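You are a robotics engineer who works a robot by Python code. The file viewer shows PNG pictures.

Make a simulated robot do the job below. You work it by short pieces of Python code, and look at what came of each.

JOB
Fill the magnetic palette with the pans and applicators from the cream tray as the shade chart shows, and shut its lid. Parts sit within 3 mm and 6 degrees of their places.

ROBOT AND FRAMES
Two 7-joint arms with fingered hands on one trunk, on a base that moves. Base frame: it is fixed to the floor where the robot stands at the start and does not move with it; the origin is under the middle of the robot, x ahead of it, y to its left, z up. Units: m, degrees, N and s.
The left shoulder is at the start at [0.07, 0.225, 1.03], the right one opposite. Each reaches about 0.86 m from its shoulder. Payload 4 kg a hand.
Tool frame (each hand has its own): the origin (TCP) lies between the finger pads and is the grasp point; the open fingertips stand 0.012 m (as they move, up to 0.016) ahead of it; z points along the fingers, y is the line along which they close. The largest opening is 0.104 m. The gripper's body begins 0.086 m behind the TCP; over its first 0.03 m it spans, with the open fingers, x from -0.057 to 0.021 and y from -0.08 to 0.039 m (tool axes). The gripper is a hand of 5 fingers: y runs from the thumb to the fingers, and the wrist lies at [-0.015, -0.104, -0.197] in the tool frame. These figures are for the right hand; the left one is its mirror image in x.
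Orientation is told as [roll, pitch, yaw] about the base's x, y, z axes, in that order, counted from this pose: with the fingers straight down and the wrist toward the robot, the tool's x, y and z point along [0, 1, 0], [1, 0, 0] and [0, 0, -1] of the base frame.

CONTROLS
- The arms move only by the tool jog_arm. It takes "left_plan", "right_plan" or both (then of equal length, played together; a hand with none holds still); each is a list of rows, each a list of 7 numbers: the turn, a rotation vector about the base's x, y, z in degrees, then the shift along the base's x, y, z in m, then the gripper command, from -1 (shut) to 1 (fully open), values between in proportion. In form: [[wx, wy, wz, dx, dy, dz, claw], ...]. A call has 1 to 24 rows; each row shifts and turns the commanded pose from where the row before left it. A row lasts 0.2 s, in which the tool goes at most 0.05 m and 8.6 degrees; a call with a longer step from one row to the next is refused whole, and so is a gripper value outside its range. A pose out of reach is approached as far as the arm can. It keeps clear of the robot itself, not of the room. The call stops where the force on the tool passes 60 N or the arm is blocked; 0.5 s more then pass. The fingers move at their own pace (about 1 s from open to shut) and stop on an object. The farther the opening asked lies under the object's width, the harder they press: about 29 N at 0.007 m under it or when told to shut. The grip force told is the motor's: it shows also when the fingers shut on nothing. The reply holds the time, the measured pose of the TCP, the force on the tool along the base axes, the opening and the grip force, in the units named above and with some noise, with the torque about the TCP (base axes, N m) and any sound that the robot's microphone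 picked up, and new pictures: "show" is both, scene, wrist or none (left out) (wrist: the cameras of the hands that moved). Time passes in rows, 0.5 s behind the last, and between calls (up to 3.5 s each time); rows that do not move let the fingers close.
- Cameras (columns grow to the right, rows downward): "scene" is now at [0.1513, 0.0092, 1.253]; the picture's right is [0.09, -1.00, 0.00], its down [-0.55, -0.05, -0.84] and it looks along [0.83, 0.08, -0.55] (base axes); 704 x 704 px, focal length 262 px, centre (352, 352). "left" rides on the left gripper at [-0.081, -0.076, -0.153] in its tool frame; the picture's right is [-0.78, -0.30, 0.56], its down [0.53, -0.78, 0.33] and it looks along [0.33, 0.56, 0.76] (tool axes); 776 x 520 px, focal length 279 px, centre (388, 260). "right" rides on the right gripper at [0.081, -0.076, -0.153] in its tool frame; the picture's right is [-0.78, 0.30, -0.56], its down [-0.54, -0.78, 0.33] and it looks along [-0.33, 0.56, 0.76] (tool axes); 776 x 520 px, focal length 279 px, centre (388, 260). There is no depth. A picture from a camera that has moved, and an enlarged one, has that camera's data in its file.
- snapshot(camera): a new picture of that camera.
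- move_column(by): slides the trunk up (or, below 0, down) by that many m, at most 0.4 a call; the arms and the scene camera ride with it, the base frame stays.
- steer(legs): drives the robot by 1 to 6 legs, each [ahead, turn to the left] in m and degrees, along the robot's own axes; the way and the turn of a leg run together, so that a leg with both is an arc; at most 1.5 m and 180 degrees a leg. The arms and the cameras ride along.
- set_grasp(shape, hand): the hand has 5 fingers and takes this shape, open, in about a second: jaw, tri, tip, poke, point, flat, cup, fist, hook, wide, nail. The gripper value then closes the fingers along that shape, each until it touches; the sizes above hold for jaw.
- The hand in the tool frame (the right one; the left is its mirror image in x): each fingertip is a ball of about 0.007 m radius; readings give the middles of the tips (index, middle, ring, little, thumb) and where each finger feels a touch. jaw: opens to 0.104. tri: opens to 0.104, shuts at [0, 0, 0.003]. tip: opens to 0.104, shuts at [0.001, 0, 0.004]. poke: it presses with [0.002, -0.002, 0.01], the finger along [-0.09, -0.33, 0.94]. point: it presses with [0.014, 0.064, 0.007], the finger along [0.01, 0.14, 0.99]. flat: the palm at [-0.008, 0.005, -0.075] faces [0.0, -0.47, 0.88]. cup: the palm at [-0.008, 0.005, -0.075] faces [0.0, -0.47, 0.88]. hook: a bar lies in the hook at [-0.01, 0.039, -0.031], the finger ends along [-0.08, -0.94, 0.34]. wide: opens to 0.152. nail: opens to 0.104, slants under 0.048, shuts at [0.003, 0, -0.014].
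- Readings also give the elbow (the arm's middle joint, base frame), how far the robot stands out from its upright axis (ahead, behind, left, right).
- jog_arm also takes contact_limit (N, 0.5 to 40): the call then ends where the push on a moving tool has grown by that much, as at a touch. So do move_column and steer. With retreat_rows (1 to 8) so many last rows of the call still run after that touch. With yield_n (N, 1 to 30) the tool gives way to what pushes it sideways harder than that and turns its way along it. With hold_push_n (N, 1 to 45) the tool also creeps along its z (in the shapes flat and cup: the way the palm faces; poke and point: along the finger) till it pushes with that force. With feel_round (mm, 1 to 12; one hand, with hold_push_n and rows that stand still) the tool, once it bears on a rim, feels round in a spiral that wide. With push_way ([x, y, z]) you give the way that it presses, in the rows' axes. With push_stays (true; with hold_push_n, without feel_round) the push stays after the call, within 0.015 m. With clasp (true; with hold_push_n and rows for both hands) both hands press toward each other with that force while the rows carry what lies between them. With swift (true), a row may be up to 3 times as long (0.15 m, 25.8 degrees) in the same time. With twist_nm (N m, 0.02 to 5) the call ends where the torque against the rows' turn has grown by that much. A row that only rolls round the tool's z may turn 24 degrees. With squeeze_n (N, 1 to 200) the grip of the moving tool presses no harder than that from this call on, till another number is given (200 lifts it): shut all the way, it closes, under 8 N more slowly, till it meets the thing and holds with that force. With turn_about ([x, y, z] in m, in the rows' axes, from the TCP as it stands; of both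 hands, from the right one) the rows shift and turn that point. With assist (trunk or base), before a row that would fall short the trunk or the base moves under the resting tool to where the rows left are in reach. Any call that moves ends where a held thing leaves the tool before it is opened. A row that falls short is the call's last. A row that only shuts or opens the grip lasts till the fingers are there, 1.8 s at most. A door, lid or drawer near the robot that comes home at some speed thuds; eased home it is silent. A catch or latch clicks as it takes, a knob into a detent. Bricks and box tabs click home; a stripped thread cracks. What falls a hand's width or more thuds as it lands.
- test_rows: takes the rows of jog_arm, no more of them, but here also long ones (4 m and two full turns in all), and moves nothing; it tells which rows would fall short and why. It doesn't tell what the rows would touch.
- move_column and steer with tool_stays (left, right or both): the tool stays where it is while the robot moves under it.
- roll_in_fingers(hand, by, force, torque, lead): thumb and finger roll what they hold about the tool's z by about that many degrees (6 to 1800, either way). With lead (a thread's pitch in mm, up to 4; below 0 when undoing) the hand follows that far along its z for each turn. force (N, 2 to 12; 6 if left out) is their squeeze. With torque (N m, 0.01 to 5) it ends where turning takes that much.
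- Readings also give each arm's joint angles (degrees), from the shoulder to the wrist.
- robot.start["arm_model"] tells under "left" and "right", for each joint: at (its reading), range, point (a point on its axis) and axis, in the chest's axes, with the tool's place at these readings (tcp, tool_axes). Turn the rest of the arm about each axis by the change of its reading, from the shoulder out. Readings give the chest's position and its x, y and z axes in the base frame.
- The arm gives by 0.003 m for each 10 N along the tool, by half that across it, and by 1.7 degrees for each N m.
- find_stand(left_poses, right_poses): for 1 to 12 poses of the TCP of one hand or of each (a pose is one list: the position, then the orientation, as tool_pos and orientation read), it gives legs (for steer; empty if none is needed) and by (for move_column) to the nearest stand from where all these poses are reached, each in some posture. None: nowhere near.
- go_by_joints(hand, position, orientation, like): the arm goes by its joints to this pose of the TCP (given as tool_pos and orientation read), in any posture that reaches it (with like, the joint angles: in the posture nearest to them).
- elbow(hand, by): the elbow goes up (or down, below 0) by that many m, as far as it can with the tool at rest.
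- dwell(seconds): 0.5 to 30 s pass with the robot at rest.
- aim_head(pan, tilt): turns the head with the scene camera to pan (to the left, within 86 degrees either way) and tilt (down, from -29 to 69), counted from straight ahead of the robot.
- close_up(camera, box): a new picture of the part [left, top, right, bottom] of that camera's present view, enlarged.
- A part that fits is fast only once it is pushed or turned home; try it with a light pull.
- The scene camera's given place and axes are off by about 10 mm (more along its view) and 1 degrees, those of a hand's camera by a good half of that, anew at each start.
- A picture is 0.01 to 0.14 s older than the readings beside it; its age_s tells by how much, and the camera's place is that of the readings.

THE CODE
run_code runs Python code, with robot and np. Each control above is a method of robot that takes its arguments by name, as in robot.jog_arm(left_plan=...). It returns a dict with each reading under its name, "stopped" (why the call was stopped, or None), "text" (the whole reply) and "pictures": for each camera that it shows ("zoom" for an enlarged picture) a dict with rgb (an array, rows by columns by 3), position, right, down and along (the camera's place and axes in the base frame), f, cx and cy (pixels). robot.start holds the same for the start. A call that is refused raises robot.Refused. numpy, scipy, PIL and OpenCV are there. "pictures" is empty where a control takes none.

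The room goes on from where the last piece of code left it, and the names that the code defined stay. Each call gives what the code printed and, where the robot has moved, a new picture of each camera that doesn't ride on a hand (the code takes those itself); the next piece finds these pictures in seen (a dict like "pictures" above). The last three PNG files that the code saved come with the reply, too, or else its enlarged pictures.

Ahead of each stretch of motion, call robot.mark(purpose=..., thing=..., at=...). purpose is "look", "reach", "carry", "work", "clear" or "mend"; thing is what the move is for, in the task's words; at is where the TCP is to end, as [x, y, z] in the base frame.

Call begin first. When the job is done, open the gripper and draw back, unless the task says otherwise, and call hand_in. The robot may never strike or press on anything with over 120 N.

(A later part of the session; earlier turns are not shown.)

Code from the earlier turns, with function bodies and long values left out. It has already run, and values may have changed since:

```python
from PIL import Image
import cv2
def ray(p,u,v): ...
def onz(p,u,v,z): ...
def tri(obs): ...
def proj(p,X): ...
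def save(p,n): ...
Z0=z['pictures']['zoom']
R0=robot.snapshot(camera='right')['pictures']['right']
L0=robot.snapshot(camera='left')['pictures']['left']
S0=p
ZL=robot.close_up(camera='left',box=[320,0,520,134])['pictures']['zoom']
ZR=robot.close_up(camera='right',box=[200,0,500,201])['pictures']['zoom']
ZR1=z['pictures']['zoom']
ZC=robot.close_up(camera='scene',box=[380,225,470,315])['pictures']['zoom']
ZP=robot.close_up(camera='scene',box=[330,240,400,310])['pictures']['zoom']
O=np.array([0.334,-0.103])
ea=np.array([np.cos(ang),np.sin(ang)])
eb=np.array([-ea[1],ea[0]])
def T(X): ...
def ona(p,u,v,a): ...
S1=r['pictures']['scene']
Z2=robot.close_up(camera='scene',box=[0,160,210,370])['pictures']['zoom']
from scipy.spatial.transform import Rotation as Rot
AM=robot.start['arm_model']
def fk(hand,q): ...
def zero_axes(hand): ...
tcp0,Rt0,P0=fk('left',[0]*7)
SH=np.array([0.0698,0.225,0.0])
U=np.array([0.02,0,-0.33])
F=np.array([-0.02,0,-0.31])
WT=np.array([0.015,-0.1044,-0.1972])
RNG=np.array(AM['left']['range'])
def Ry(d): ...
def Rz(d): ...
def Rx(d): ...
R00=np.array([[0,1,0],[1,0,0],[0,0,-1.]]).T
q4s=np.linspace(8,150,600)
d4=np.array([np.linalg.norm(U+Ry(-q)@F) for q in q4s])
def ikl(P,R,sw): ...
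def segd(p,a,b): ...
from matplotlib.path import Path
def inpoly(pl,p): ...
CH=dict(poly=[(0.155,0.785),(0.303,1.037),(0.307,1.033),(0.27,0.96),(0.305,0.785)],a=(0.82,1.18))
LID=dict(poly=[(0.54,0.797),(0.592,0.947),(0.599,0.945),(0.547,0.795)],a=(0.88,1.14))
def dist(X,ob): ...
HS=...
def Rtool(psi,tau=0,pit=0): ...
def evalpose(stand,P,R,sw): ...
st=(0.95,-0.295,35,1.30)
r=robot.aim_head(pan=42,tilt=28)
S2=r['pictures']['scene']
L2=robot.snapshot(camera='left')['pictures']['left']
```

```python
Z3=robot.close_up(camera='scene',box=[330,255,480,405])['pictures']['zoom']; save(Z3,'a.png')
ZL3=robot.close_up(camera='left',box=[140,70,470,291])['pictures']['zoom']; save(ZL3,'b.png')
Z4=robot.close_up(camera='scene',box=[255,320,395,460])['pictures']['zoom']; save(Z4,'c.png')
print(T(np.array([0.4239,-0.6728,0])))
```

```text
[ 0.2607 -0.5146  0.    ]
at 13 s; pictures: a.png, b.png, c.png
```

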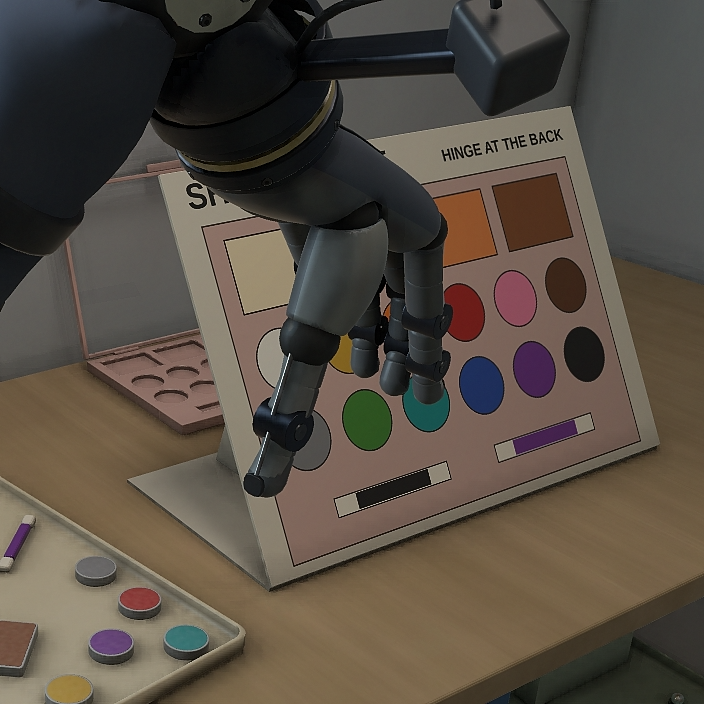

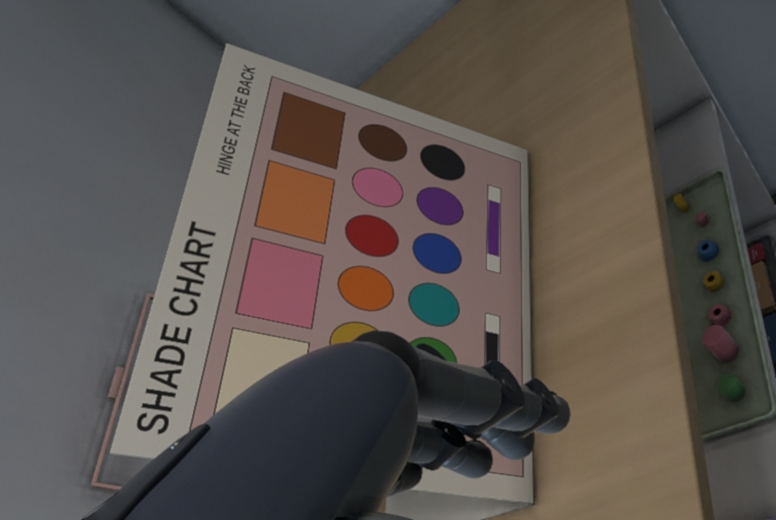

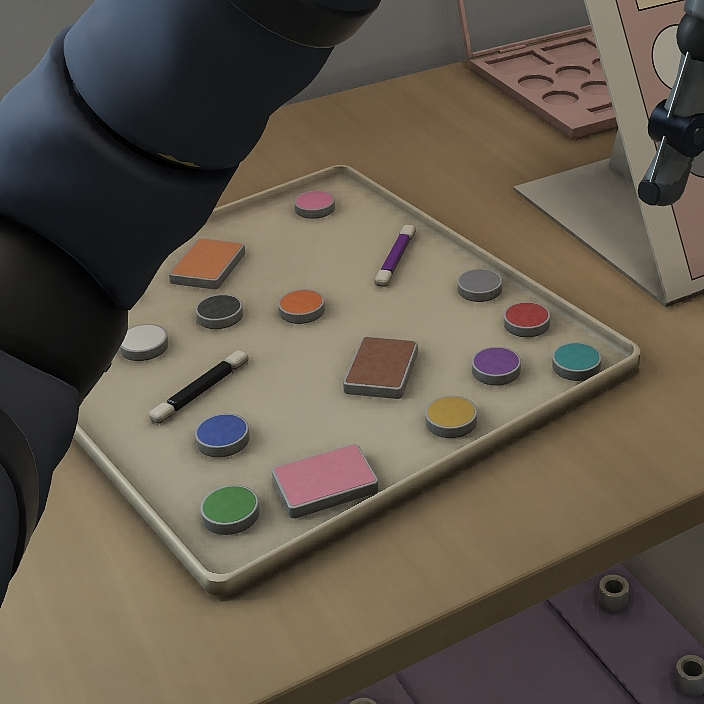

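```python
from scipy.optimize import least_squares
def camfix(p,e,dpose=None):
    """apply mount error e (rotvec in cam axes, shift in cam axes) and odometry error dpose=(dx,dy,dth,cx,cy)"""
    M=np.c_[p['right'],p['down'],p['along']];pos=np.array(p['position'])+M@e[3:6];M=M@Rot.from_rotvec(e[:3]).as_matrix()
    if dpose is not None:
        Rr=Rz(np.degrees(dpose[2]));c=np.array([dpose[3],dpose[4],0]);pos=Rr@(pos-c)+c+np.array([dpose[0],dpose[1],0]);M=Rr@M
    q=dict(p);q.update(position=pos,right=M[:,0],down=M[:,1],along=M[:,2]);return q
V=dict(Z0=(Z0,'s',0),ZC=(ZC,'s',0),ZP=(ZP,'s',0),Z2=(Z2,'s',0),S0=(S0,'s',0),S1=(S1,'s',0),ZR=(ZR,'r',0),ZR1=(ZR1,'r',0),ZL=(ZL,'l',0),L0=(L0,'l',0),R0=(R0,'r',0),Z3=(Z3,'s',1),Z4=(Z4,'s',1),ZL3=(ZL3,'l',1),L2=(L2,'l',1),S2=(S2,'s',1))
OB={
'chTL':[('ZC',143,178),('Z2',212,125),('Z3',158,175),('ZL3',111,454)],
'chTR':[('ZC',310,55),('Z2',305,34),('Z3',569,106),('ZL3',226,43)],
'chBL':[('ZC',370,697),('Z2',570,377),('Z3',272,587),('ZL3',533,503),('ZR1',338,428)],
'chBR':[('ZC',475,467),('Z2',566,246),('Z3',659,446),('ZL3',528,150),('ZR1',549,318)],
'chBack':[('ZC',37,651),('Z2',362,418),('Z3',128,482),('ZR1',143,174)],
'lidTL':[('ZP',76,203),('ZL3',93,486)],
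'lidTR':[('ZP',285,96),('ZL3',146,293)],
'palFL':[('ZP',511,588),('Z2',319,386),('Z3',185,426),('ZR1',175,91)],
'palBL':[('ZP',193,543),('Z2',114,425),('Z3',88,362),('ZL',283,140)],
'blue':[('Z0',407,607),('Z2',544,524),('ZR',382,353),('L0',600,19),('Z4',222,431),('L2',358,466)],
'white':[('Z0',247,582),('Z2',389,569),('ZR',261,219),('L0',528,64),('Z4',144,338),('L2',307,467)],
'green':[('Z0',490,639),('Z2',622,516),('ZR',422,431),('Z4',229,505),('L2',389,486)],
'teal':[('Z0',529,491),('Z2',596,402),('ZR',564,327),('Z4',576,357),('L2',377,327)],
'orange':[('Z0',309,523),('Z2',422,499),('ZR',373,213),('L0',523,27),('Z4',301,302),('L2',317,402)],
'pink':[('Z0',192,464),('Z2',272,499),('ZR',321,70),('ZL',540,184),('Z4',314,201)],
'black':[('Z0',261,546),('Z2',386,536),('ZR',307,197),('L0',516,49),('Z4',219,307),('L2',307,431)],
'gray':[('Z0',396,472),('Z2',479,430),('ZR',484,229),('Z4',479,281)],
'red':[('Z0',460,480),('Z2',538,415),('ZR',524,276),('Z4',527,315)],
'purple':[('Z0',490,510),('Z2',573,426),('ZR',523,319),('Z4',496,361)],
'yellow':[('Z0',516,543),('Z2',607,443),('ZR',517,364),('Z4',451,412)],
'brown':[('Z0',218,613),('Z2',377,605),('ZR',199,228),('L0',532,82),('L2',304,504)],
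'Rcream':[('Z0',145,565),('ZR',171,123),('ZL',647,347),('L2',279,469)],
'Rorange':[('Z0',192,522),('ZR',264,121),('ZL',635,248),('Z4',208,259),('L2',287,422)],
'Rpink':[('Z0',512,602),('ZR',468,411),('Z4',325,476),('L2',390,443)],
'Rbrown':[('Z0',427,535),('ZR',457,303),('Z4',381,364)],
'tabFR':[('R0',527,94),('L2',400,18),('S2',556,341)],
'tabNL':[('S0',177,435),('S2',73,399)],
}
names=list(OB)
X0=np.array([tri([(V[v][0],u,w) for v,u,w in OB[n]])[0] for n in names])
def unpack(x): return dict(s=x[0:6],l=x[6:12],r=x[12:18]),x[18:21],x[21:].reshape(-1,3)
def resid(x):
    e,od,X=unpack(x);C={k:camfix(p,e[c],(*od,0.424,-0.673) if st_ else None) for k,(p,c,st_) in V.items()};r=[]
    for n,Xn in zip(names,X):
        for v,u,w in OB[n]:
            r+=list((proj(C[v],Xn)-[u,w])/max(0.7,C[v]['f']/700))
    r+=list(e['s'][:3]/0.012)+list(e['s'][3:]/0.008)+list(e['l'][:3]/0.007)+list(e['l'][3:]/0.005)+list(e['r'][:3]/0.007)+list(e['r'][3:]/0.005)+list(od/[0.02,0.02,0.03])
    return np.array(r)
sol=least_squares(resid,np.r_[np.zeros(21),X0.ravel()],loss='soft_l1')
e,od,X=unpack(sol.x);print(e,od,np.sqrt(np.mean(sol.fun**2)))
PT={n:x for n,x in zip(names,X)}
for n in names: print(n,T(PT[n]))
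```

```text
{'s': array([ 0.0102,  0.0017,  0.0092,  0.0082,  0.0058, -0.0098]), 'l': array([-0.0099, -0.0029, -0.002 ,  0.0008,  0.0005, -0.0051]), 'r': array([-0.0032, -0.0044, -0.0009,  0.0007,  0.0005,  0.0058])} [0.0252 0.0024 0.0147] 0.43275372905521226
chTL [0.8573 0.2944 1.0395]
chTR [1.2708 0.2883 1.0404]
chBL [0.8566 0.1439 0.7813]
chBR [1.2693 0.1387 0.7837]
chBack [0.8575 0.3335 0.7792]
lidTL [0.9463 0.604  0.9436]
lidTR [1.1926 0.5953 0.9476]
palFL [0.9459 0.3799 0.7857]
palBL [0.9459 0.5467 0.7863]
blue [0.5581 0.1675 0.7865]
white [0.5492 0.279  0.7869]
green [0.5388 0.1085 0.7868]
teal [0.7664 0.1193 0.7871]
orange [0.6499 0.2633 0.7869]
pink [0.714  0.3827 0.7863]
black [0.6025 0.2866 0.7864]
gray [0.7602 0.2235 0.7872]
red [0.7656 0.1732 0.7869]
purple [0.723  0.1419 0.787 ]
yellow [0.6756 0.1137 0.7869]
brown [0.4989 0.282  0.7883]
Rcream [0.5411 0.3531 0.7879]
Rorange [0.617  0.3462 0.7867]
Rpink [0.591  0.1033 0.7866]
Rbrown [0.6631 0.1768 0.7869]
tabFR [1.6532 0.0003 0.7805]
tabNL [-0.0051  0.5579  0.7809]
at 13 s; pictures: none, as the robot has not moved
```

```python
def Tinv(t): return np.array([*(O+ea*t[0]+eb*t[1]),t[2]])
def rectify(p,f,x0,x1,y0,y1,res):
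    xs=np.arange(x0,x1,res);ys=np.arange(y1,y0,-res);XX,YY=np.meshgrid(xs,ys)
    uv=proj(p,f(XX,YY)).astype(np.float32)
    return cv2.remap(p['rgb'],uv[...,0],uv[...,1],cv2.INTER_CUBIC)
def ftab(z): return lambda A,B:np.stack([O[0]+ea[0]*A+eb[0]*B,O[1]+ea[1]*A+eb[1]*B,np.full_like(A,z)],-1)
ZPf=camfix(ZP,e['s'])
Image.fromarray(rectify(ZPf,ftab(0.787),0.92,1.22,0.36,0.57,0.0003)).save('a.png')
Z4f=camfix(Z4,e['s'],(*od,0.424,-0.673));ZRf=camfix(ZR,e['r'])
Image.fromarray(rectify(ZRf,ftab(0.787),0.44,0.82,0.05,0.45,0.0004)).save('b.png')
S2f=camfix(S2,e['s'],(*od,0.424,-0.673));L2f=camfix(L2,e['l'],(*od,0.424,-0.673))
print(T(tri([(S2f,594,549),(L2f,597,143)])[0]))
for uv in [(541,520),(560,503),(650,585),(635,598),(570,562)]: print(T(onz(S2f,*uv,0.1)))
for uv in [(511,452),(704,585)]: print('wall',T(onz(S2f,*uv,0.0)))
print('robot',T(np.array([0.4239+od[0],-0.6728+od[1],0])),-1.8+np.degrees(od[2])+17.9)
```

```text
[ 1.4353 -0.4272  0.1377]
[ 1.4128 -0.2629  0.1   ]
[ 1.5653 -0.2687  0.1   ]
[ 1.5021 -0.5788  0.1   ]
[ 1.4101 -0.564   0.1   ]
[ 1.3422 -0.3997  0.1   ]
wall [1.7692 0.0499 0.    ]
wall [ 1.7732 -0.7     0.    ]
robot [ 0.2839 -0.5045  0.    ] 16.94109649930211
at 13 s; pictures: a.png, b.png
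```

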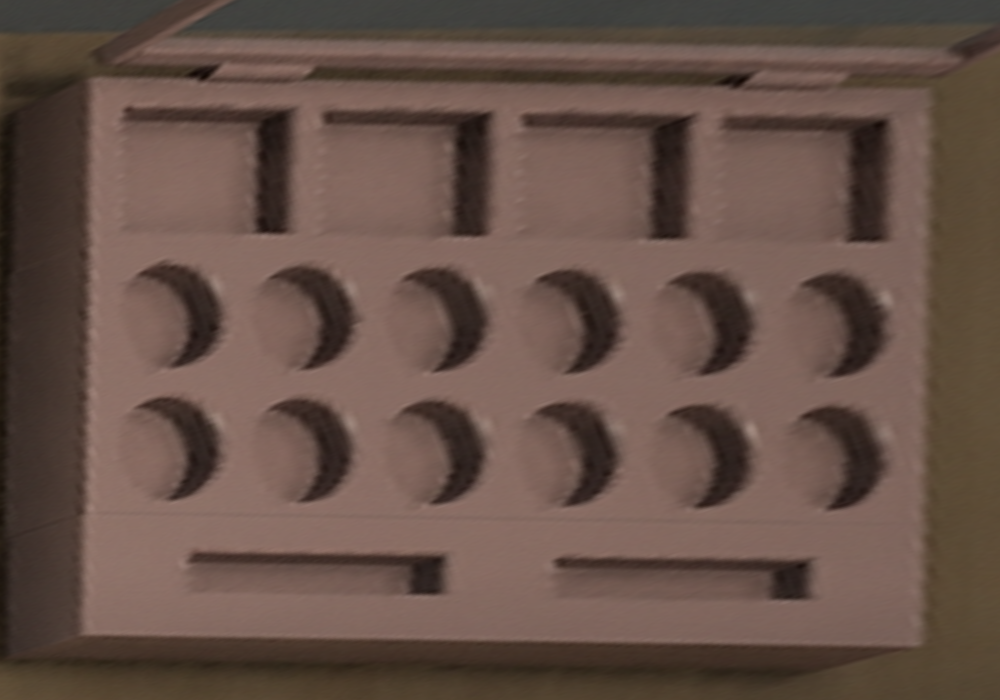

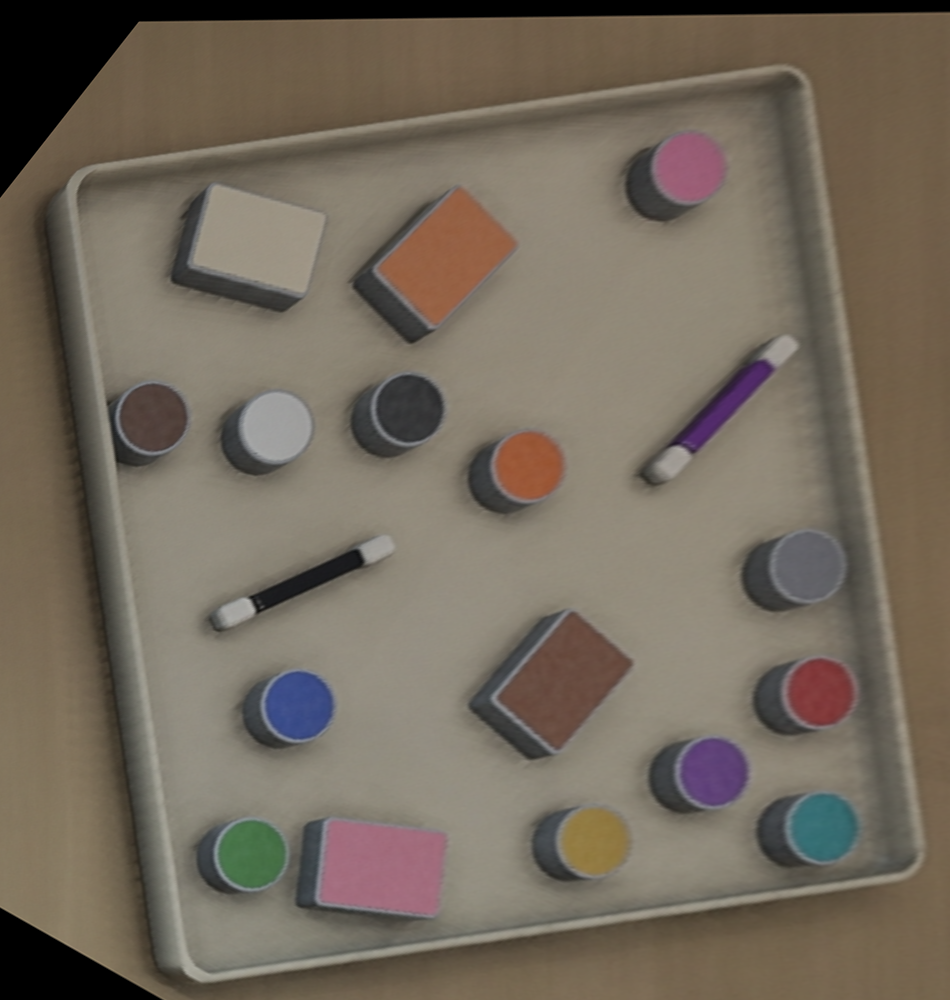

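```python
MY=np.diag([1,-1,1.]);MX=np.diag([-1,1,1.])
def ikr(P,R,sw):
    return [(q,mg,MY@E,MY@W) for q,mg,E,W in ikl(MY@P,MY@R@MX,sw)]
print([(o[0].round(0),o[2].round(3)) for o in ikr(np.array([0.5639,-0.2014,-0.0429]),R00,118)])
u_=np.array([0,0.503,0.864]);n_=np.array([0,-0.864,0.503])
def Rchart(lam,yaw=0):
    y=-n_/np.linalg.norm(n_);zz=-u_/np.linalg.norm(u_)*np.cos(np.radians(lam))+np.array([1,0,0])*np.sin(np.radians(lam));return Rz(yaw)@np.c_[np.cross(y,zz),y,zz]
TG=[('chart0',(1.064,0.281,1.018),Rchart(20)),('chart1',(1.46,0.281,1.018),Rchart(20)),('rect1',(0.982,0.518,0.79),Rtool(90)),('rect4',(1.16,0.518,0.79),Rtool(90)),('r2_6',(1.17,0.474,0.79),Rtool(60)),('r3_6',(1.17,0.434,0.79),Rtool(45)),('app2',(1.125,0.397,0.79),Rtool(90)),
('teal',(0.766,0.119,0.783),Rtool(53)),('red',(0.766,0.173,0.783),Rtool(98)),('yellow',(0.676,0.114,0.783),Rtool(140)),('green',(0.539,0.108,0.783),Rtool(98)),('brown',(0.499,0.282,0.783),Rtool(98)),('cream',(0.541,0.353,0.783),Rtool(75)),('Rbrown',(0.663,0.177,0.783),Rtool(139))]
for st in [(0.80,-0.305,125,1.18)]:
  print(st)
  for n,P,R in TG:
    for sw in (90,115):
        Rb=Rz(st[2]);o=np.array([st[0],st[1],st[3]])
        ss=[s for s in ikr(Rb.T@(np.array(P)-o),Rb.T@R,sw) if s[0][1]<90]
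        print(n,sw,[(s[0].round(0).tolist(),round(s[1])) for s in ss],(Rb@ss[0][2]+o).round(2) if ss else None,round(np.linalg.norm(ss[0][3]-MY@SH),3) if ss else None)
# base radius
S0f=camfix(S0,e['s']);L0f=camfix(L0,e['l'])
for h in (0.05,0.1,0.15,0.2,0.25,0.3):
    print(h,[np.hypot(*onz(S0f,u,v,h)[:2]).round(3) for u,v in [(352,667),(290,692),(410,695)]],[np.hypot(*onz(L0f,u,v,h)[:2]).round(3) for u,v in [(678,510),(700,456),(770,427)]])
```

```text
[(array([  82.,   42.,  -50.,  106.,   60., -103.,   49.]), array([ 0.325, -0.433, -0.023])), (array([  82.,   42.,  -50.,  106., -120.,  103., -131.]), array([ 0.325, -0.433, -0.023]))]
(0.8, -0.305, 125, 1.18)
chart0 90 [] None None
chart0 115 [] None None
chart1 90 [] None None
chart1 115 [] None None
rect1 90 [([45.0, 66.0, -58.0, 62.0, 54.0, -42.0, 42.0], 60), ([45.0, 66.0, -58.0, 62.0, -126.0, 42.0, -138.0], 34)] [1.12 0.14 1.08] 0.569
rect1 115 [([28.0, 56.0, -22.0, 62.0, 41.0, -52.0, 30.0], 60), ([28.0, 56.0, -22.0, 62.0, -139.0, 52.0, -150.0], 22)] [1.1  0.12 1.02] 0.569
rect4 90 [([30.0, 70.0, -38.0, 42.0, 84.0, -36.0, -1.0], 40)] [1.15 0.12 1.08] 0.611
rect4 115 [([21.0, 62.0, -7.0, 42.0, 63.0, -45.0, -5.0], 40)] [1.14 0.11 1.04] 0.611
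r2_6 90 [([5.0, 73.0, -16.0, 64.0, 45.0, -50.0, 61.0], 62), ([5.0, 73.0, -16.0, 64.0, -135.0, 50.0, -119.0], 29)] [1.18 0.08 1.08] 0.563
r2_6 115 [([3.0, 60.0, 8.0, 64.0, 32.0, -59.0, 48.0], 56), ([3.0, 60.0, 8.0, 64.0, -148.0, 59.0, -132.0], 16)] [1.16 0.07 1.02] 0.563
r3_6 90 [([-8.0, 73.0, -5.0, 75.0, 38.0, -63.0, 81.0], 52), ([-8.0, 73.0, -5.0, 75.0, -142.0, 63.0, -99.0], 22)] [1.2  0.07 1.08] 0.532
r3_6 115 [([-5.0, 58.0, 13.0, 75.0, 24.0, -71.0, 67.0], 44), ([-5.0, 58.0, 13.0, 75.0, -156.0, 71.0, -113.0], 8)] [1.17 0.05 1.01] 0.532
app2 90 [([-39.0, 68.0, 26.0, 86.0, 54.0, -41.0, 33.0], 27), ([-39.0, 68.0, 26.0, 86.0, -126.0, 41.0, -147.0], 25)] [1.23 0.01 1.08] 0.495
app2 115 [([-23.0, 53.0, 31.0, 86.0, 46.0, -54.0, 18.0], 43), ([-23.0, 53.0, 31.0, 86.0, -134.0, 54.0, -162.0], 10)] [ 1.2  -0.01  1.  ] 0.495
teal 90 [([67.0, 39.0, -107.0, 124.0, 46.0, -111.0, 163.0], 4), ([67.0, 39.0, -107.0, 124.0, -134.0, 111.0, -17.0], 4)] [0.96 0.19 1.07] 0.337
teal 115 [] None None
red 90 [([54.0, 59.0, -94.0, 129.0, 17.0, -86.0, 108.0], 15), ([54.0, 59.0, -94.0, 129.0, -163.0, 86.0, -72.0], 1)] [1.08 0.16 1.07] 0.314
red 115 [([17.0, 52.0, -51.0, 129.0, 7.0, -91.0, 86.0], 15)] [1.11 0.09 0.98] 0.314
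yellow 90 [([60.0, 52.0, -100.0, 127.0, 16.0, -65.0, 80.0], 17), ([60.0, 52.0, -100.0, 127.0, -164.0, 65.0, -100.0], 0)] [1.04 0.18 1.07] 0.321
yellow 115 [([26.0, 48.0, -62.0, 127.0, 15.0, -71.0, 56.0], 17)] [1.07 0.11 0.98] 0.321
green 90 [([72.0, 14.0, -106.0, 100.0, 36.0, -93.0, 122.0], 22), ([72.0, 14.0, -106.0, 100.0, -144.0, 93.0, -58.0], 20)] [0.82 0.17 1.07] 0.444
green 115 [([53.0, 15.0, -84.0, 100.0, 18.0, -102.0, 105.0], 13), ([53.0, 15.0, -84.0, 100.0, -162.0, 102.0, -75.0], 2)] [0.85 0.13 0.99] 0.444
brown 90 [([72.0, 15.0, -97.0, 69.0, 38.0, -73.0, 96.0], 38), ([72.0, 15.0, -97.0, 69.0, -142.0, 73.0, -84.0], 22)] [0.82 0.17 1.08] 0.55
brown 115 [([58.0, 14.0, -73.0, 69.0, 21.0, -80.0, 83.0], 35), ([58.0, 14.0, -73.0, 69.0, -159.0, 80.0, -97.0], 5)] [0.84 0.14 1.01] 0.55
cream 90 [([72.0, 13.0, -95.0, 54.0, 43.0, -78.0, 103.0], 36), ([72.0, 13.0, -95.0, 54.0, -137.0, 78.0, -77.0], 27)] [0.81 0.17 1.08] 0.59
cream 115 [([61.0, 12.0, -70.0, 54.0, 22.0, -84.0, 93.0], 31), ([61.0, 12.0, -70.0, 54.0, -158.0, 84.0, -87.0], 6)] [0.82 0.15 1.03] 0.59
Rbrown 90 [([60.0, 53.0, -94.0, 118.0, 24.0, -57.0, 71.0], 26), ([60.0, 53.0, -94.0, 118.0, -156.0, 57.0, -109.0], 8)] [1.04 0.18 1.07] 0.366
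Rbrown 115 [([29.0, 47.0, -55.0, 118.0, 23.0, -66.0, 48.0], 26), ([29.0, 47.0, -55.0, 118.0, -157.0, 66.0, -132.0], 7)] [1.06 0.11 0.98] 0.366
0.05 [np.float64(0.288), np.float64(0.297), np.float64(0.29)] [np.float64(0.255), np.float64(0.248), np.float64(0.256)]
0.1 [np.float64(0.282), np.float64(0.289), np.float64(0.283)] [np.float64(0.263), np.float64(0.259), np.float64(0.263)]
0.15 [np.float64(0.276), np.float64(0.281), np.float64(0.276)] [np.float64(0.271), np.float64(0.27), np.float64(0.27)]
0.2 [np.float64(0.269), np.float64(0.273), np.float64(0.269)] [np.float64(0.28), np.float64(0.282), np.float64(0.278)]
0.25 [np.float64(0.263), np.float64(0.266), np.float64(0.262)] [np.float64(0.289), np.float64(0.293), np.float64(0.286)]
0.3 [np.float64(0.257), np.float64(0.258), np.float64(0.255)] [np.float64(0.298), np.float64(0.304), np.float64(0.295)]
at 13 s; pictures: none, as the robot has not moved
```

```python
for st in [(0.80,-0.305,120,1.18),(0.80,-0.305,120,1.25)]:
  print(st)
  for n,P,R in [('c0',(1.064,0.281,1.018),Rchart(15)),('c1',(1.46,0.281,1.03),Rchart(15)),('c0',(1.064,0.281,1.018),Rchart(25)),('c1',(1.46,0.281,1.03),Rchart(25)),('c1y',(1.46,0.24,1.03),Rchart(15,-20))]:
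    for sw in (100,120,140):
        Rb=Rz(st[2]);o=np.array([st[0],st[1],st[3]])
        ss=[s for s in ikr(Rb.T@(np.array(P)-o),Rb.T@R,sw) if s[0][1]<100]
        W=np.array(P)+R@MX@WT
        print(n,sw,[(s[0].round(0).tolist(),round(s[1])) for s in ss],(Rb@ss[0][2]+o).round(2) if ss else None,round(np.linalg.norm(Rb.T@(W-o)-MY@SH),3))
```

```text
(0.8, -0.305, 120, 1.18)
c0 100 [([45.0, 87.0, -33.0, 103.0, 76.0, -105.0, 33.0], 10), ([45.0, 87.0, -33.0, 103.0, -104.0, 105.0, -147.0], 10)] [1.23 0.06 1.17] 0.43
c0 120 [] None 0.43
c0 140 [] None 0.43
c1 100 [([22.0, 94.0, -11.0, 29.0, 76.0, -86.0, -42.0], 27), ([22.0, 94.0, -11.0, 29.0, -104.0, 86.0, 138.0], 27)] [1.24 0.04 1.21] 0.63
c1 120 [([15.0, 89.0, 16.0, 29.0, 57.0, -91.0, -44.0], 24), ([15.0, 89.0, 16.0, 29.0, -123.0, 91.0, 136.0], 24)] [1.24 0.05 1.19] 0.63
c1 140 [([37.0, 85.0, 13.0, 29.0, 37.0, -94.0, -47.0], 21), ([37.0, 85.0, 13.0, 29.0, -143.0, 94.0, 133.0], 21)] [1.23 0.06 1.17] 0.63
c0 100 [([60.0, 83.0, -49.0, 105.0, 69.0, -111.0, 31.0], 4), ([60.0, 83.0, -49.0, 105.0, -111.0, 111.0, -149.0], 4)] [1.22 0.08 1.17] 0.42
c0 120 [] None 0.42
c0 140 [] None 0.42
c1 100 [([79.0, 99.0, -68.0, 48.0, 68.0, -84.0, -36.0], 31), ([79.0, 99.0, -68.0, 48.0, -112.0, 84.0, 144.0], 28)] [1.26 0.01 1.19] 0.602
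c1 120 [([-46.0, 82.0, 76.0, 48.0, 50.0, -91.0, -40.0], 20), ([-46.0, 82.0, 76.0, 48.0, -130.0, 91.0, 140.0], 20), ([134.0, 98.0, -104.0, 48.0, 50.0, -91.0, -40.0], 24), ([134.0, 98.0, -104.0, 48.0, -130.0, 91.0, 140.0], 24)] [1.25 0.02 1.16] 0.602
c1 140 [([-4.0, 78.0, 53.0, 48.0, 32.0, -96.0, -46.0], 19), ([-4.0, 78.0, 53.0, 48.0, -148.0, 96.0, 134.0], 16)] [1.24 0.04 1.13] 0.602
c1y 100 [([73.0, 100.0, -61.0, 40.0, 72.0, -90.0, -19.0], 25), ([73.0, 100.0, -61.0, 40.0, -108.0, 90.0, 161.0], 11)] [1.26 0.   1.2 ] 0.615
c1y 120 [([-64.0, 82.0, 95.0, 40.0, 54.0, -96.0, -22.0], 2), ([-64.0, 82.0, 95.0, 40.0, -126.0, 96.0, 158.0], 2), ([116.0, 98.0, -85.0, 40.0, 54.0, -96.0, -22.0], 19), ([116.0, 98.0, -85.0, 40.0, -126.0, 96.0, 158.0], 14)] [1.26 0.01 1.17] 0.615
c1y 140 [([-17.0, 81.0, 67.0, 40.0, 34.0, -101.0, -27.0], 14), ([-17.0, 81.0, 67.0, 40.0, -146.0, 101.0, 153.0], 14), ([163.0, 99.0, -113.0, 40.0, 34.0, -101.0, -27.0], 7), ([163.0, 99.0, -113.0, 40.0, -146.0, 101.0, 153.0], 7)] [1.25 0.03 1.15] 0.615
(0.8, -0.305, 120, 1.25)
c0 100 [([9.0, 81.0, -3.0, 104.0, 69.0, -100.0, 34.0], 15), ([9.0, 81.0, -3.0, 104.0, -111.0, 100.0, -146.0], 15)] [1.23 0.05 1.2 ] 0.426
c0 120 [([11.0, 66.0, 8.0, 104.0, 55.0, -114.0, 26.0], 1), ([11.0, 66.0, 8.0, 104.0, -125.0, 114.0, -154.0], 1)] [1.2  0.06 1.12] 0.426
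c0 140 [] None 0.426
c1 100 [([-50.0, 86.0, 60.0, 32.0, 74.0, -80.0, -39.0], 16), ([-50.0, 86.0, 60.0, 32.0, -106.0, 80.0, 141.0], 16), ([130.0, 94.0, -120.0, 32.0, 74.0, -80.0, -39.0], 27), ([130.0, 94.0, -120.0, 32.0, -106.0, 80.0, 141.0], 27)] [1.25 0.03 1.24] 0.626
c1 120 [([-10.0, 82.0, 39.0, 32.0, 55.0, -85.0, -42.0], 30), ([-10.0, 82.0, 39.0, 32.0, -125.0, 85.0, 138.0], 30), ([170.0, 98.0, -141.0, 32.0, 55.0, -85.0, -42.0], 0), ([170.0, 98.0, -141.0, 32.0, -125.0, 85.0, 138.0], 0)] [1.24 0.04 1.22] 0.626
c1 140 [([10.0, 78.0, 39.0, 32.0, 36.0, -89.0, -46.0], 26), ([10.0, 78.0, 39.0, 32.0, -144.0, 89.0, 134.0], 20)] [1.23 0.05 1.2 ] 0.626
c0 100 [([26.0, 79.0, -22.0, 106.0, 62.0, -105.0, 32.0], 10), ([26.0, 79.0, -22.0, 106.0, -118.0, 105.0, -148.0], 10)] [1.22 0.07 1.2 ] 0.418
c0 120 [] None 0.418
c0 140 [] None 0.418
c1 100 [([-64.0, 79.0, 73.0, 49.0, 65.0, -78.0, -34.0], 2), ([-64.0, 79.0, 73.0, 49.0, -115.0, 78.0, 146.0], 2)] [1.26 0.   1.23] 0.599
c1 120 [([-29.0, 76.0, 57.0, 49.0, 48.0, -85.0, -39.0], 30), ([-29.0, 76.0, 57.0, 49.0, -132.0, 85.0, 141.0], 30)] [1.25 0.01 1.19] 0.599
c1 140 [([-6.0, 71.0, 53.0, 49.0, 30.0, -91.0, -45.0], 24), ([-6.0, 71.0, 53.0, 49.0, -150.0, 91.0, 135.0], 14)] [1.23 0.03 1.16] 0.599
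c1y 100 [] None 0.61
c1y 120 [([-39.0, 77.0, 68.0, 43.0, 52.0, -91.0, -20.0], 24), ([-39.0, 77.0, 68.0, 43.0, -128.0, 91.0, 160.0], 12)] [1.26 0.01 1.2 ] 0.61
c1y 140 [([-13.0, 74.0, 62.0, 43.0, 33.0, -96.0, -26.0], 19), ([-13.0, 74.0, 62.0, 43.0, -147.0, 96.0, 154.0], 17)] [1.24 0.02 1.18] 0.61
at 13 s; pictures: none, as the robot has not moved
```

```python
print('wedge corner',T(tri([(camfix(ZC,e['s']),93,600),(camfix(Z3,e['s'],(*od,0.424,-0.673)),218,455)])[0]))
robot.mark(purpose='reach',thing='stand in front of tray, shade chart and palette',at=Tinv([0.82,0.31,1.19]).tolist())
r=robot.move_column(by=0.15);print(r['stopped'])
r=robot.steer(legs=[[0.448,0],[0.114,43]])
print(r['stopped']);print(r['text'])
r=robot.aim_head(pan=5,tilt=48)
S3=r['pictures']['scene']
L3=robot.snapshot(camera='left')['pictures']['left'];save(L3,'a.png')
R3=robot.snapshot(camera='right')['pictures']['right'];save(R3,'b.png')
```

```text
wedge corner [0.9408 0.3233 0.7814]
None
None
time: 20.5
left_tool_pos: [1.1696, -0.073, 1.1904]
left_orientation: [0.1, 0.0, 42.2]
left_wrist_force: [-0.4, 0.3, 0.6]
left_torque: [0.04, 0.01, 0.02]
left_width: 0.104
left_finger_force: 0.1
left_shape: jaw
left_fingertips: [[-0.0054, 0.058, 0.0034], [0.0113, 0.0594, 0.0044], [0.0278, 0.0596, 0.0001], [0.0431, 0.0573, -0.0194], [-0.0004, -0.0587, 0.0018]]
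left_joint angles: [79.3, 46.3, -33.4, 103.3, 62.0, -112.2, 35.4]
left_elbow: [0.8807, -0.1071, 1.1523]
right_tool_pos: [1.5148, -0.4203, 1.1363]
right_orientation: [0.0, -0.1, 42.3]
right_wrist_force: [-0.8, 0.5, 0.0]
right_torque: [0.04, 0.01, -0.02]
right_width: 0.1037
right_finger_force: 0.1
right_shape: jaw
right_fingertips: [[0.0059, 0.0579, 0.0034], [-0.011, 0.0598, 0.0037], [-0.0277, 0.0588, -0.0001], [-0.043, 0.0573, -0.0195], [-0.0002, -0.0593, 0.002]]
right_joint angles: [83.7, 42.9, -52.8, 105.6, -118.3, 101.6, -130.5]
right_elbow: [1.492, -0.7572, 1.1667]
trunk travel left (down, up): [-0.675, 0.265]
robot x, y, heading: [0.9618, -0.6467, 42.3]
stands out: [0.64, 0.27, 0.537, 0.518]
chest position: [0.9607, -0.6486, 1.1803]
chest axes: [[0.7411, 0.6714, 0.0001], [-0.6714, 0.7411, 0.0005], [0.0003, -0.0005, 1.0]]
head pan, tilt: [42.0, 28.0]
at 22 s; pictures: scene, a.png, b.png
```

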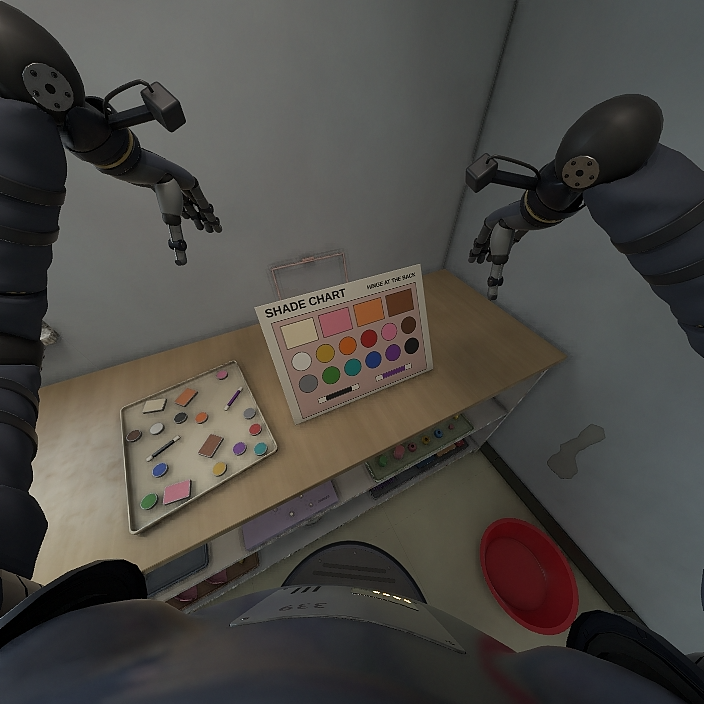

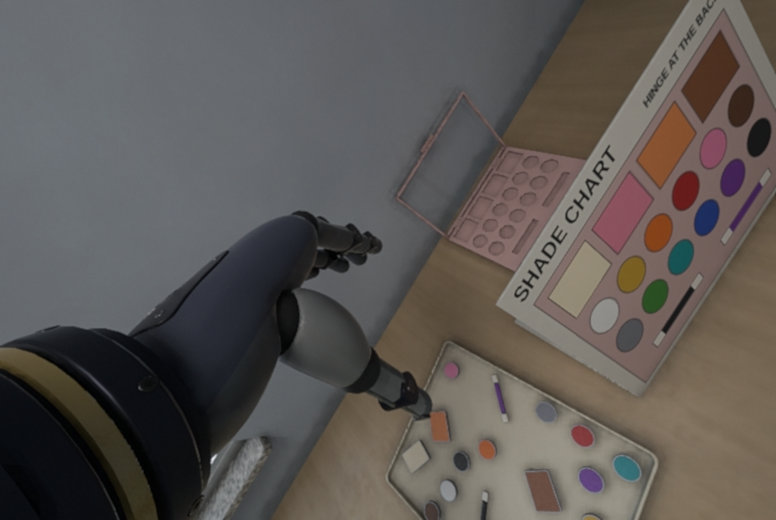

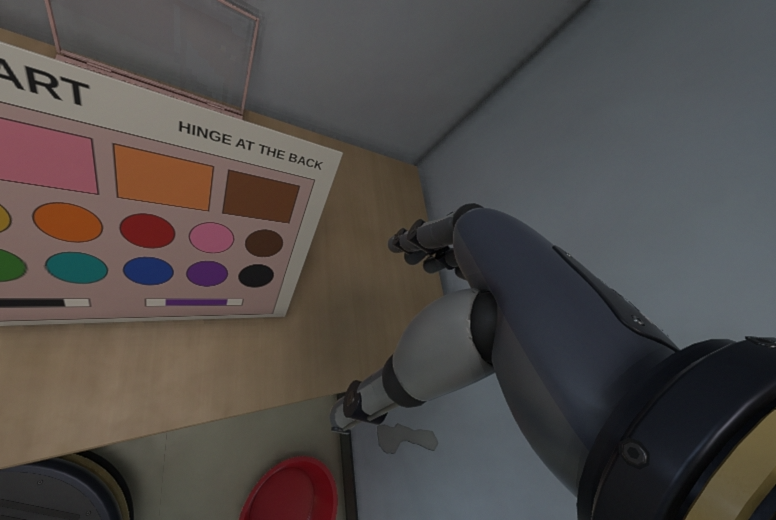

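```python
ZS5=robot.close_up(camera='scene',box=[240,235,450,445])['pictures']['zoom']; save(ZS5,'a.png')
ZS6=robot.close_up(camera='scene',box=[105,350,290,535])['pictures']['zoom']; save(ZS6,'b.png')
ZL5=robot.close_up(camera='left',box=[370,80,670,281])['pictures']['zoom']; save(ZL5,'c.png')
ZL6=robot.close_up(camera='left',box=[370,319,670,520])['pictures']['zoom']
```

```text
at 22 s; pictures: a.png, b.png, c.png
```

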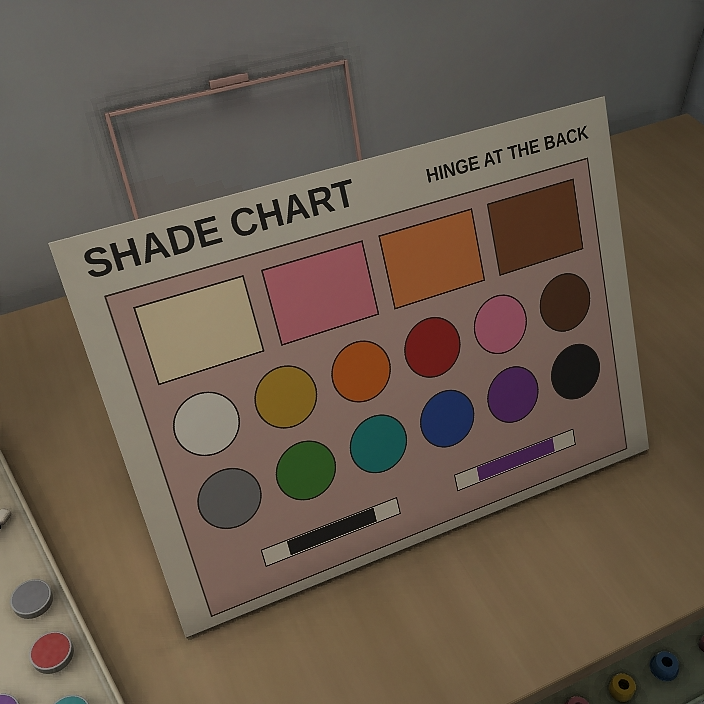

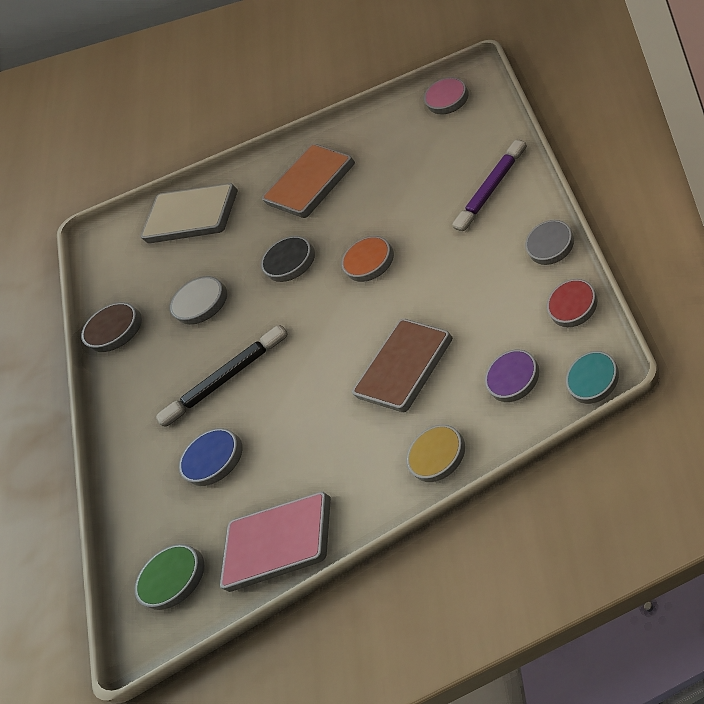

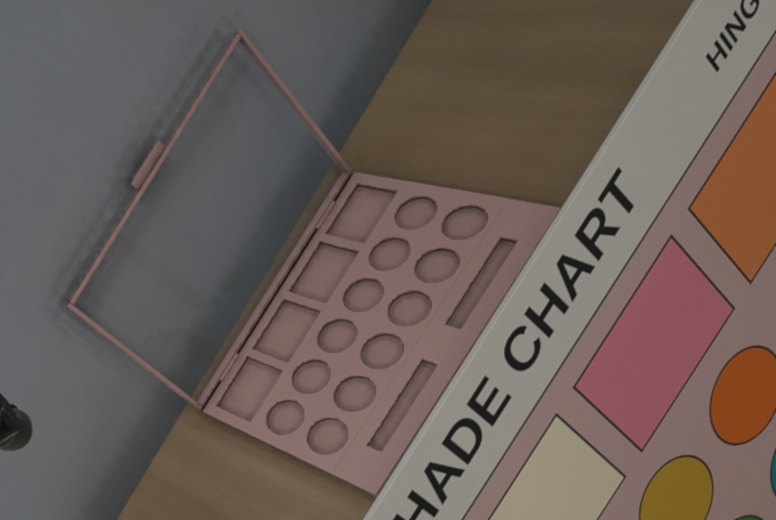

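```python
V.update(ZS5=(ZS5,'s',2),ZS6=(ZS6,'s',2),ZL5=(ZL5,'l',2),L3=(L3,'l',2),R3=(R3,'r',2),S3=(S3,'s',2))
CEN={1:(0.424,-0.673),2:(0.962,-0.647)}
add={'chTL':[('ZS5',49,243),('L3',498,305)],'chTR':[('ZS5',605,97),('R3',342,153)],'chBL':[('ZS5',186,636),('L3',638,395)],'chBR':[('ZS5',649,449),('R3',286,317)],
'lidTL':[('ZS5',106,114),('ZL5',68,305)],'lidTR':[('ZS5',348,60),('ZL5',239,32),('R3',260,17)],'palBL':[('ZL5',203,411)],
'blue':[('ZS6',208,456)],'white':[('ZS6',196,298),('L3',448,490)],'green':[('ZS6',167,576)],'teal':[('ZS6',591,376),('L3',627,468)],'orange':[('ZS6',366,256),('L3',487,449)],'pink':[('ZS6',445,93),('L3',451,370)],'black':[('ZS6',286,256),('L3',461,461)],'gray':[('ZS6',549,240),('L3',546,411)],'red':[('ZS6',572,301),('L3',583,435)],'purple':[('ZS6',511,374),('L3',592,480)],'yellow':[('ZS6',434,452)],'brown':[('ZS6',109,325),('L3',432,511)],'Rcream':[('ZS6',188,210),('L3',415,457)],'Rorange':[('ZS6',308,178)],'Rpink':[('ZS6',274,539)],'Rbrown':[('ZS6',402,363),('L3',542,490)],'tabFR':[('S3',567,355)]}
for k,v in add.items(): OB[k]+=v
def bundle():
    global names,e,ods,PT,sol
    names=list(OB);ns=len(CEN)
    X0=np.array([PT[n] if n in PT else tri([(V[v][0],u,w) for v,u,w in OB[n]])[0] for n in names])
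    def unpack(x): return dict(s=x[0:6],l=x[6:12],r=x[12:18]),x[18:18+3*ns].reshape(-1,3),x[18+3*ns:].reshape(-1,3)
    def resid(x):
        e,od,X=unpack(x);C={k:camfix(p,e[c],(*od[s-1],*CEN[s]) if s else None) for k,(p,c,s) in V.items()};r=[]
        for n,Xn in zip(names,X):
            for v,u,w in OB[n]:
                r+=list((proj(C[v],Xn)-[u,w])/max(0.7,C[v]['f']/700))
        r+=list(e['s'][:3]/0.012)+list(e['s'][3:]/0.008)+list(e['l'][:3]/0.007)+list(e['l'][3:]/0.005)+list(e['r'][:3]/0.007)+list(e['r'][3:]/0.005)+list((od/[0.03,0.03,0.03]).ravel())
        return np.array(r)
    sol=least_squares(resid,np.r_[np.zeros(18+3*ns),X0.ravel()],loss='soft_l1')
    e,ods,X=unpack(sol.x);PT={n:x for n,x in zip(names,X)}
    print(e,ods,np.sqrt(np.mean(sol.fun**2)))
bundle()
for n in names: print(n,T(PT[n]))
def w2o(X,s):
    od=ods[s-1];c=np.array([*CEN[s],0]);return Rz(-np.degrees(od[2]))@(np.array(X)-c-np.array([od[0],od[1],0]))+c
def o2w(X,s):
    od=ods[s-1];c=np.array([*CEN[s],0]);return Rz(np.degrees(od[2]))@(np.array(X)-c)+c+np.array([od[0],od[1],0])
print('robot',T(o2w([0.9618,-0.6467,0],2)),42.3+17.9+np.degrees(ods[1][2]))
```

```text
{'s': array([ 0.0086,  0.005 ,  0.0112,  0.0085, -0.0001, -0.0127]), 'l': array([-0.0071, -0.0001,  0.0007, -0.0036, -0.0031, -0.0068]), 'r': array([-0.0063, -0.0051,  0.0026,  0.0069, -0.0023,  0.0063])} [[ 0.0244 -0.0029  0.0105]
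 [ 0.0338  0.005  -0.0047]] 0.5975985799625488
chTL [0.8685 0.2916 1.0423]
chTR [1.2903 0.2848 1.0419]
chBL [0.8675 0.1411 0.7805]
chBR [1.2892 0.1336 0.7809]
chBack [0.8701 0.3319 0.7787]
lidTL [0.9623 0.6066 0.9444]
lidTR [1.2136 0.5998 0.947 ]
palFL [0.9603 0.3786 0.7849]
palBL [0.96   0.5464 0.7863]
blue [0.5651 0.1648 0.7881]
white [0.5572 0.2775 0.7881]
green [0.5455 0.1056 0.7883]
teal [0.7751 0.115  0.7881]
orange [0.6587 0.2612 0.788 ]
pink [0.7241 0.3814 0.7871]
black [0.6106 0.2847 0.7877]
gray [0.7707 0.221  0.7873]
red [0.7752 0.1696 0.7875]
purple [0.7314 0.1376 0.7884]
yellow [0.6832 0.1101 0.7882]
brown [0.5077 0.2812 0.7887]
Rcream [0.5501 0.3525 0.7885]
Rorange [0.6264 0.3451 0.7874]
Rpink [0.598  0.1001 0.788 ]
Rbrown [0.672  0.1745 0.7873]
tabFR [ 1.6988 -0.0054  0.7712]
tabNL [-0.0002  0.5635  0.7809]
robot [ 0.7951 -0.3093  0.    ] 59.928881829835895
at 22 s; pictures: none, as the robot has not moved
```

```python
from scipy.spatial.transform import Slerp
LAST={'r':r}
def Rof(o): return Rot.from_euler('xyz',o,degrees=True).as_matrix()@R00
def oof(R): return Rot.from_matrix(R@R00.T).as_euler('xyz',degrees=True)
def pose(hand,rr=None):
    rr=rr or LAST['r'];return np.array(rr[hand+'_tool_pos']),Rof(rr[hand+'_orientation'])
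def dense(wps,blend=0.04,n=40):
    """wps: list of (P,R,claw); returns dense samples with rounded corners"""
    Ps=np.array([w[0] for w in wps],float);Rs=Rot.from_matrix([w[1] for w in wps]);cs=np.array([w[2] for w in wps],float)
    L=[max(np.linalg.norm(Ps[i+1]-Ps[i]),(Rs[i+1]*Rs[i].inv()).magnitude()*0.33,1e-4) for i in range(len(wps)-1)]
    s=np.r_[0,np.cumsum(L)];t=np.unique(np.r_[np.linspace(0,s[-1],600)])
    P=np.c_[[np.interp(t,s,Ps[:,k]) for k in range(3)]].T
    for i in range(1,len(wps)-1):
        b=min(blend,L[i-1]*0.5,L[i]*0.5);m=np.abs(t-s[i])<b;u=((t[m]-s[i]+b)/(2*b))[:,None]
        A=Ps[i]+(Ps[i-1]-Ps[i])*b/L[i-1];B=Ps[i]+(Ps[i+1]-Ps[i])*b/L[i]
        P[m]=(1-u)**2*A+2*u*(1-u)*Ps[i]+u**2*B
    return t,P,Slerp(s,Rs),np.interp(t,s,cs)
def mkrows(wps,v=0.04,blend=0.04,v0=0.4,v1=0.3,hold=0):
    t,P,SL,C=dense(wps,blend);Ltot=t[-1]
    for n in range(1,200):
        w=np.ones(n)
        for k in range(n):
            w[k]=min(1,v0+(1-v0)*k/2,v1+(1-v1)*(n-1-k)/3)
        if w.sum()*v>=Ltot: break
    tt=np.clip(np.r_[0,np.cumsum(w)]/w.sum()*Ltot,0,Ltot)
    Pk=np.c_[[np.interp(tt,t,P[:,k]) for k in range(3)]].T;Rk=SL(tt);Ck=np.interp(tt,t,C)
    rows=[[*np.degrees((Rk[i+1]*Rk[i].inv()).as_rotvec()),*(Pk[i+1]-Pk[i]),float(np.clip(Ck[i+1],-1,1))] for i in range(n)]
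    rows+=[[0,0,0,0,0,0,rows[-1][6]]]*hold
    return [[float(x) for x in rw] for rw in rows],Pk,Rk.as_matrix()
def jog(hand,rows,**kw):
    rr=robot.jog_arm(**{hand+'_plan':rows},**kw);LAST['r']=rr
    if rr['stopped']: print('STOPPED',rr['stopped'])
    return rr
def brief(hand,rr=None):
    rr=rr or LAST['r'];print(hand,'t',rr['time'],'pos',rr[hand+'_tool_pos'],'ori',rr[hand+'_orientation'],'F',rr[hand+'_wrist_force'],'M',rr[hand+'_torque'],'w',rr[hand+'_width'],'grip',rr[hand+'_finger_force'],'q',rr[hand+'_joint angles'])
    for l in rr['text'].split('\n'):
        k=l.split(':')[0]
        if k not in rr or 'touch' in k or 'sound' in k: print('   ',l)
CUR=2
def t2o(t): return w2o(Tinv(t),CUR)
def o2t(X): return T(o2w(X,CUR))
def Rt2o(R): return Rz(-17.9-np.degrees(ods[CUR-1][2]))@R
def Ro2t(R): return Rz(17.9+np.degrees(ods[CUR-1][2]))@R
cBL,cTL,cBR=T(PT['chBL']),T(PT['chTL']),T(PT['chBR'])
ca=(cBR-cBL);ca[2]=0;ca/=np.linalg.norm(ca);cu=cTL-cBL;cu-=(cu@ca)*ca;cu/=np.linalg.norm(cu);cn=np.cross(ca,cu)
print(ca,cu,cn)
lam=np.radians(20);zz=ca*np.cos(lam)-cu*np.sin(lam);Rg=np.c_[np.cross(-cn,zz),-cn,zz]
Pg=cBL+cu*0.16+ca*0.024-cn*0.002
CH=dict(poly=[(0.141,0.78),(0.292,1.043),(0.296,1.04),(0.145,0.778)],a=(0.868,1.29))
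P0_,R0_=pose('left');print(o2t(P0_),Pg)
wps=[(P0_,R0_,1),(t2o(Pg-0.13*zz+[0,0.01,0.04]),Rt2o(Rg),0.4),(t2o(Pg-0.06*zz),Rt2o(Rg),0.4)]
rows,Pk,Rk=mkrows(wps)
HJ=np.r_[HS[:6],[[0.0,0.06,0,0.01],[0.028,0.06,0,0.01],[0.043,0.06,-0.02,0.01],[0,-0.06,0,0.01],[0,0.06,-0.05,0.012],[0.04,0.05,-0.06,0.012]]]
for P,R in zip(Pk,Rk):
    h=np.array([o2t(P+R@x[:3]) for x in HJ]);print(o2t(P),np.min(dist(h,CH)-HJ[:,3]).round(3),(h[:,2]-HJ[:,3]).min().round(3))
print(robot.test_rows(left_plan=rows)['text'])
rows2,_,_=mkrows([(Pk[-1],Rk[-1],0.4),(t2o(Pg),Rt2o(Rg),0.4),(t2o(Pg+ca*0.385),Rt2o(Rg),0.4)],v=0.2)
print(robot.test_rows(left_plan=rows+rows2)['text'])
```

```text
[ 0.9998 -0.0179  0.    ] [0.0089 0.4984 0.8669] [-0.0155 -0.8668  0.4984]
[0.8188 0.3011 1.1901] [0.8929 0.2222 0.9182]
[0.8188 0.3011 1.1901] 0.15 1.18
[0.8173 0.2998 1.1843] 0.145 1.173
[0.8148 0.2974 1.174 ] 0.135 1.16
[0.8112 0.2941 1.1595] 0.122 1.142
[0.8076 0.2907 1.1449] 0.109 1.123
[0.804  0.2873 1.1303] 0.097 1.104
[0.8005 0.284  1.1157] 0.087 1.085
[0.7969 0.2806 1.1011] 0.079 1.066
[0.7933 0.2772 1.0865] 0.073 1.047
[0.7897 0.2738 1.0719] 0.07 1.028
[0.7861 0.2705 1.0573] 0.072 1.01
[0.7825 0.2671 1.0427] 0.077 0.991
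[0.7789 0.2637 1.0281] 0.084 0.97
[0.7753 0.2604 1.0135] 0.09 0.95
[0.7777 0.2558 0.9969] 0.091 0.929
[0.7943 0.2484 0.9755] 0.079 0.907
[0.8145 0.2412 0.9567] 0.065 0.888
[0.8287 0.2362 0.9435] 0.058 0.874
[0.8368 0.2334 0.936 ] 0.055 0.867
every row is in reach
left fingertips at the last pose, as now bent (base frame): [[1.188, -0.094, 0.912], [1.181, -0.1, 0.897], [1.17, -0.103, 0.884], [1.146, -0.102, 0.879], [1.152, -0.192, 0.966]]
every row is in reach
left fingertips at the last pose, as now bent (base frame): [[1.603, -0.245, 0.894], [1.596, -0.251, 0.879], [1.585, -0.254, 0.866], [1.561, -0.252, 0.861], [1.567, -0.343, 0.948]]
at 22 s; pictures: scene
```

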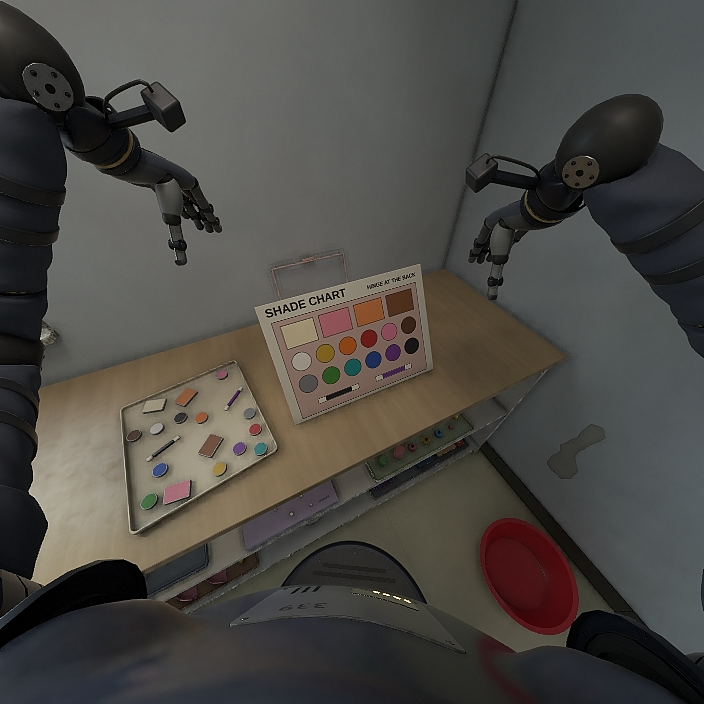

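```python
robot.mark(purpose='reach',thing='shade chart (it blocks the way to the palette)',at=t2o(Pg).tolist())
r=jog('left',rows,show='wrist');brief('left')
print(o2t(pose('left')[0]),o2t(r['left_elbow']))
L4=r['pictures']['left'];save(L4,'a.png')
```

```text
left t 25.9 pos [1.1672, -0.1431, 0.9362] ori [-69.8, 29.9, 71.3] F [0.2, -0.7, -0.6] M [-0.01, -0.01, 0.0] w 0.0721 grip 0.0 q [11.3, 79.5, -34.6, 122.5, 54.4, -20.0, 121.2]
[0.8384 0.2329 0.9362] [0.3727 0.051  1.1108]
at 26 s; pictures: scene, a.png
```

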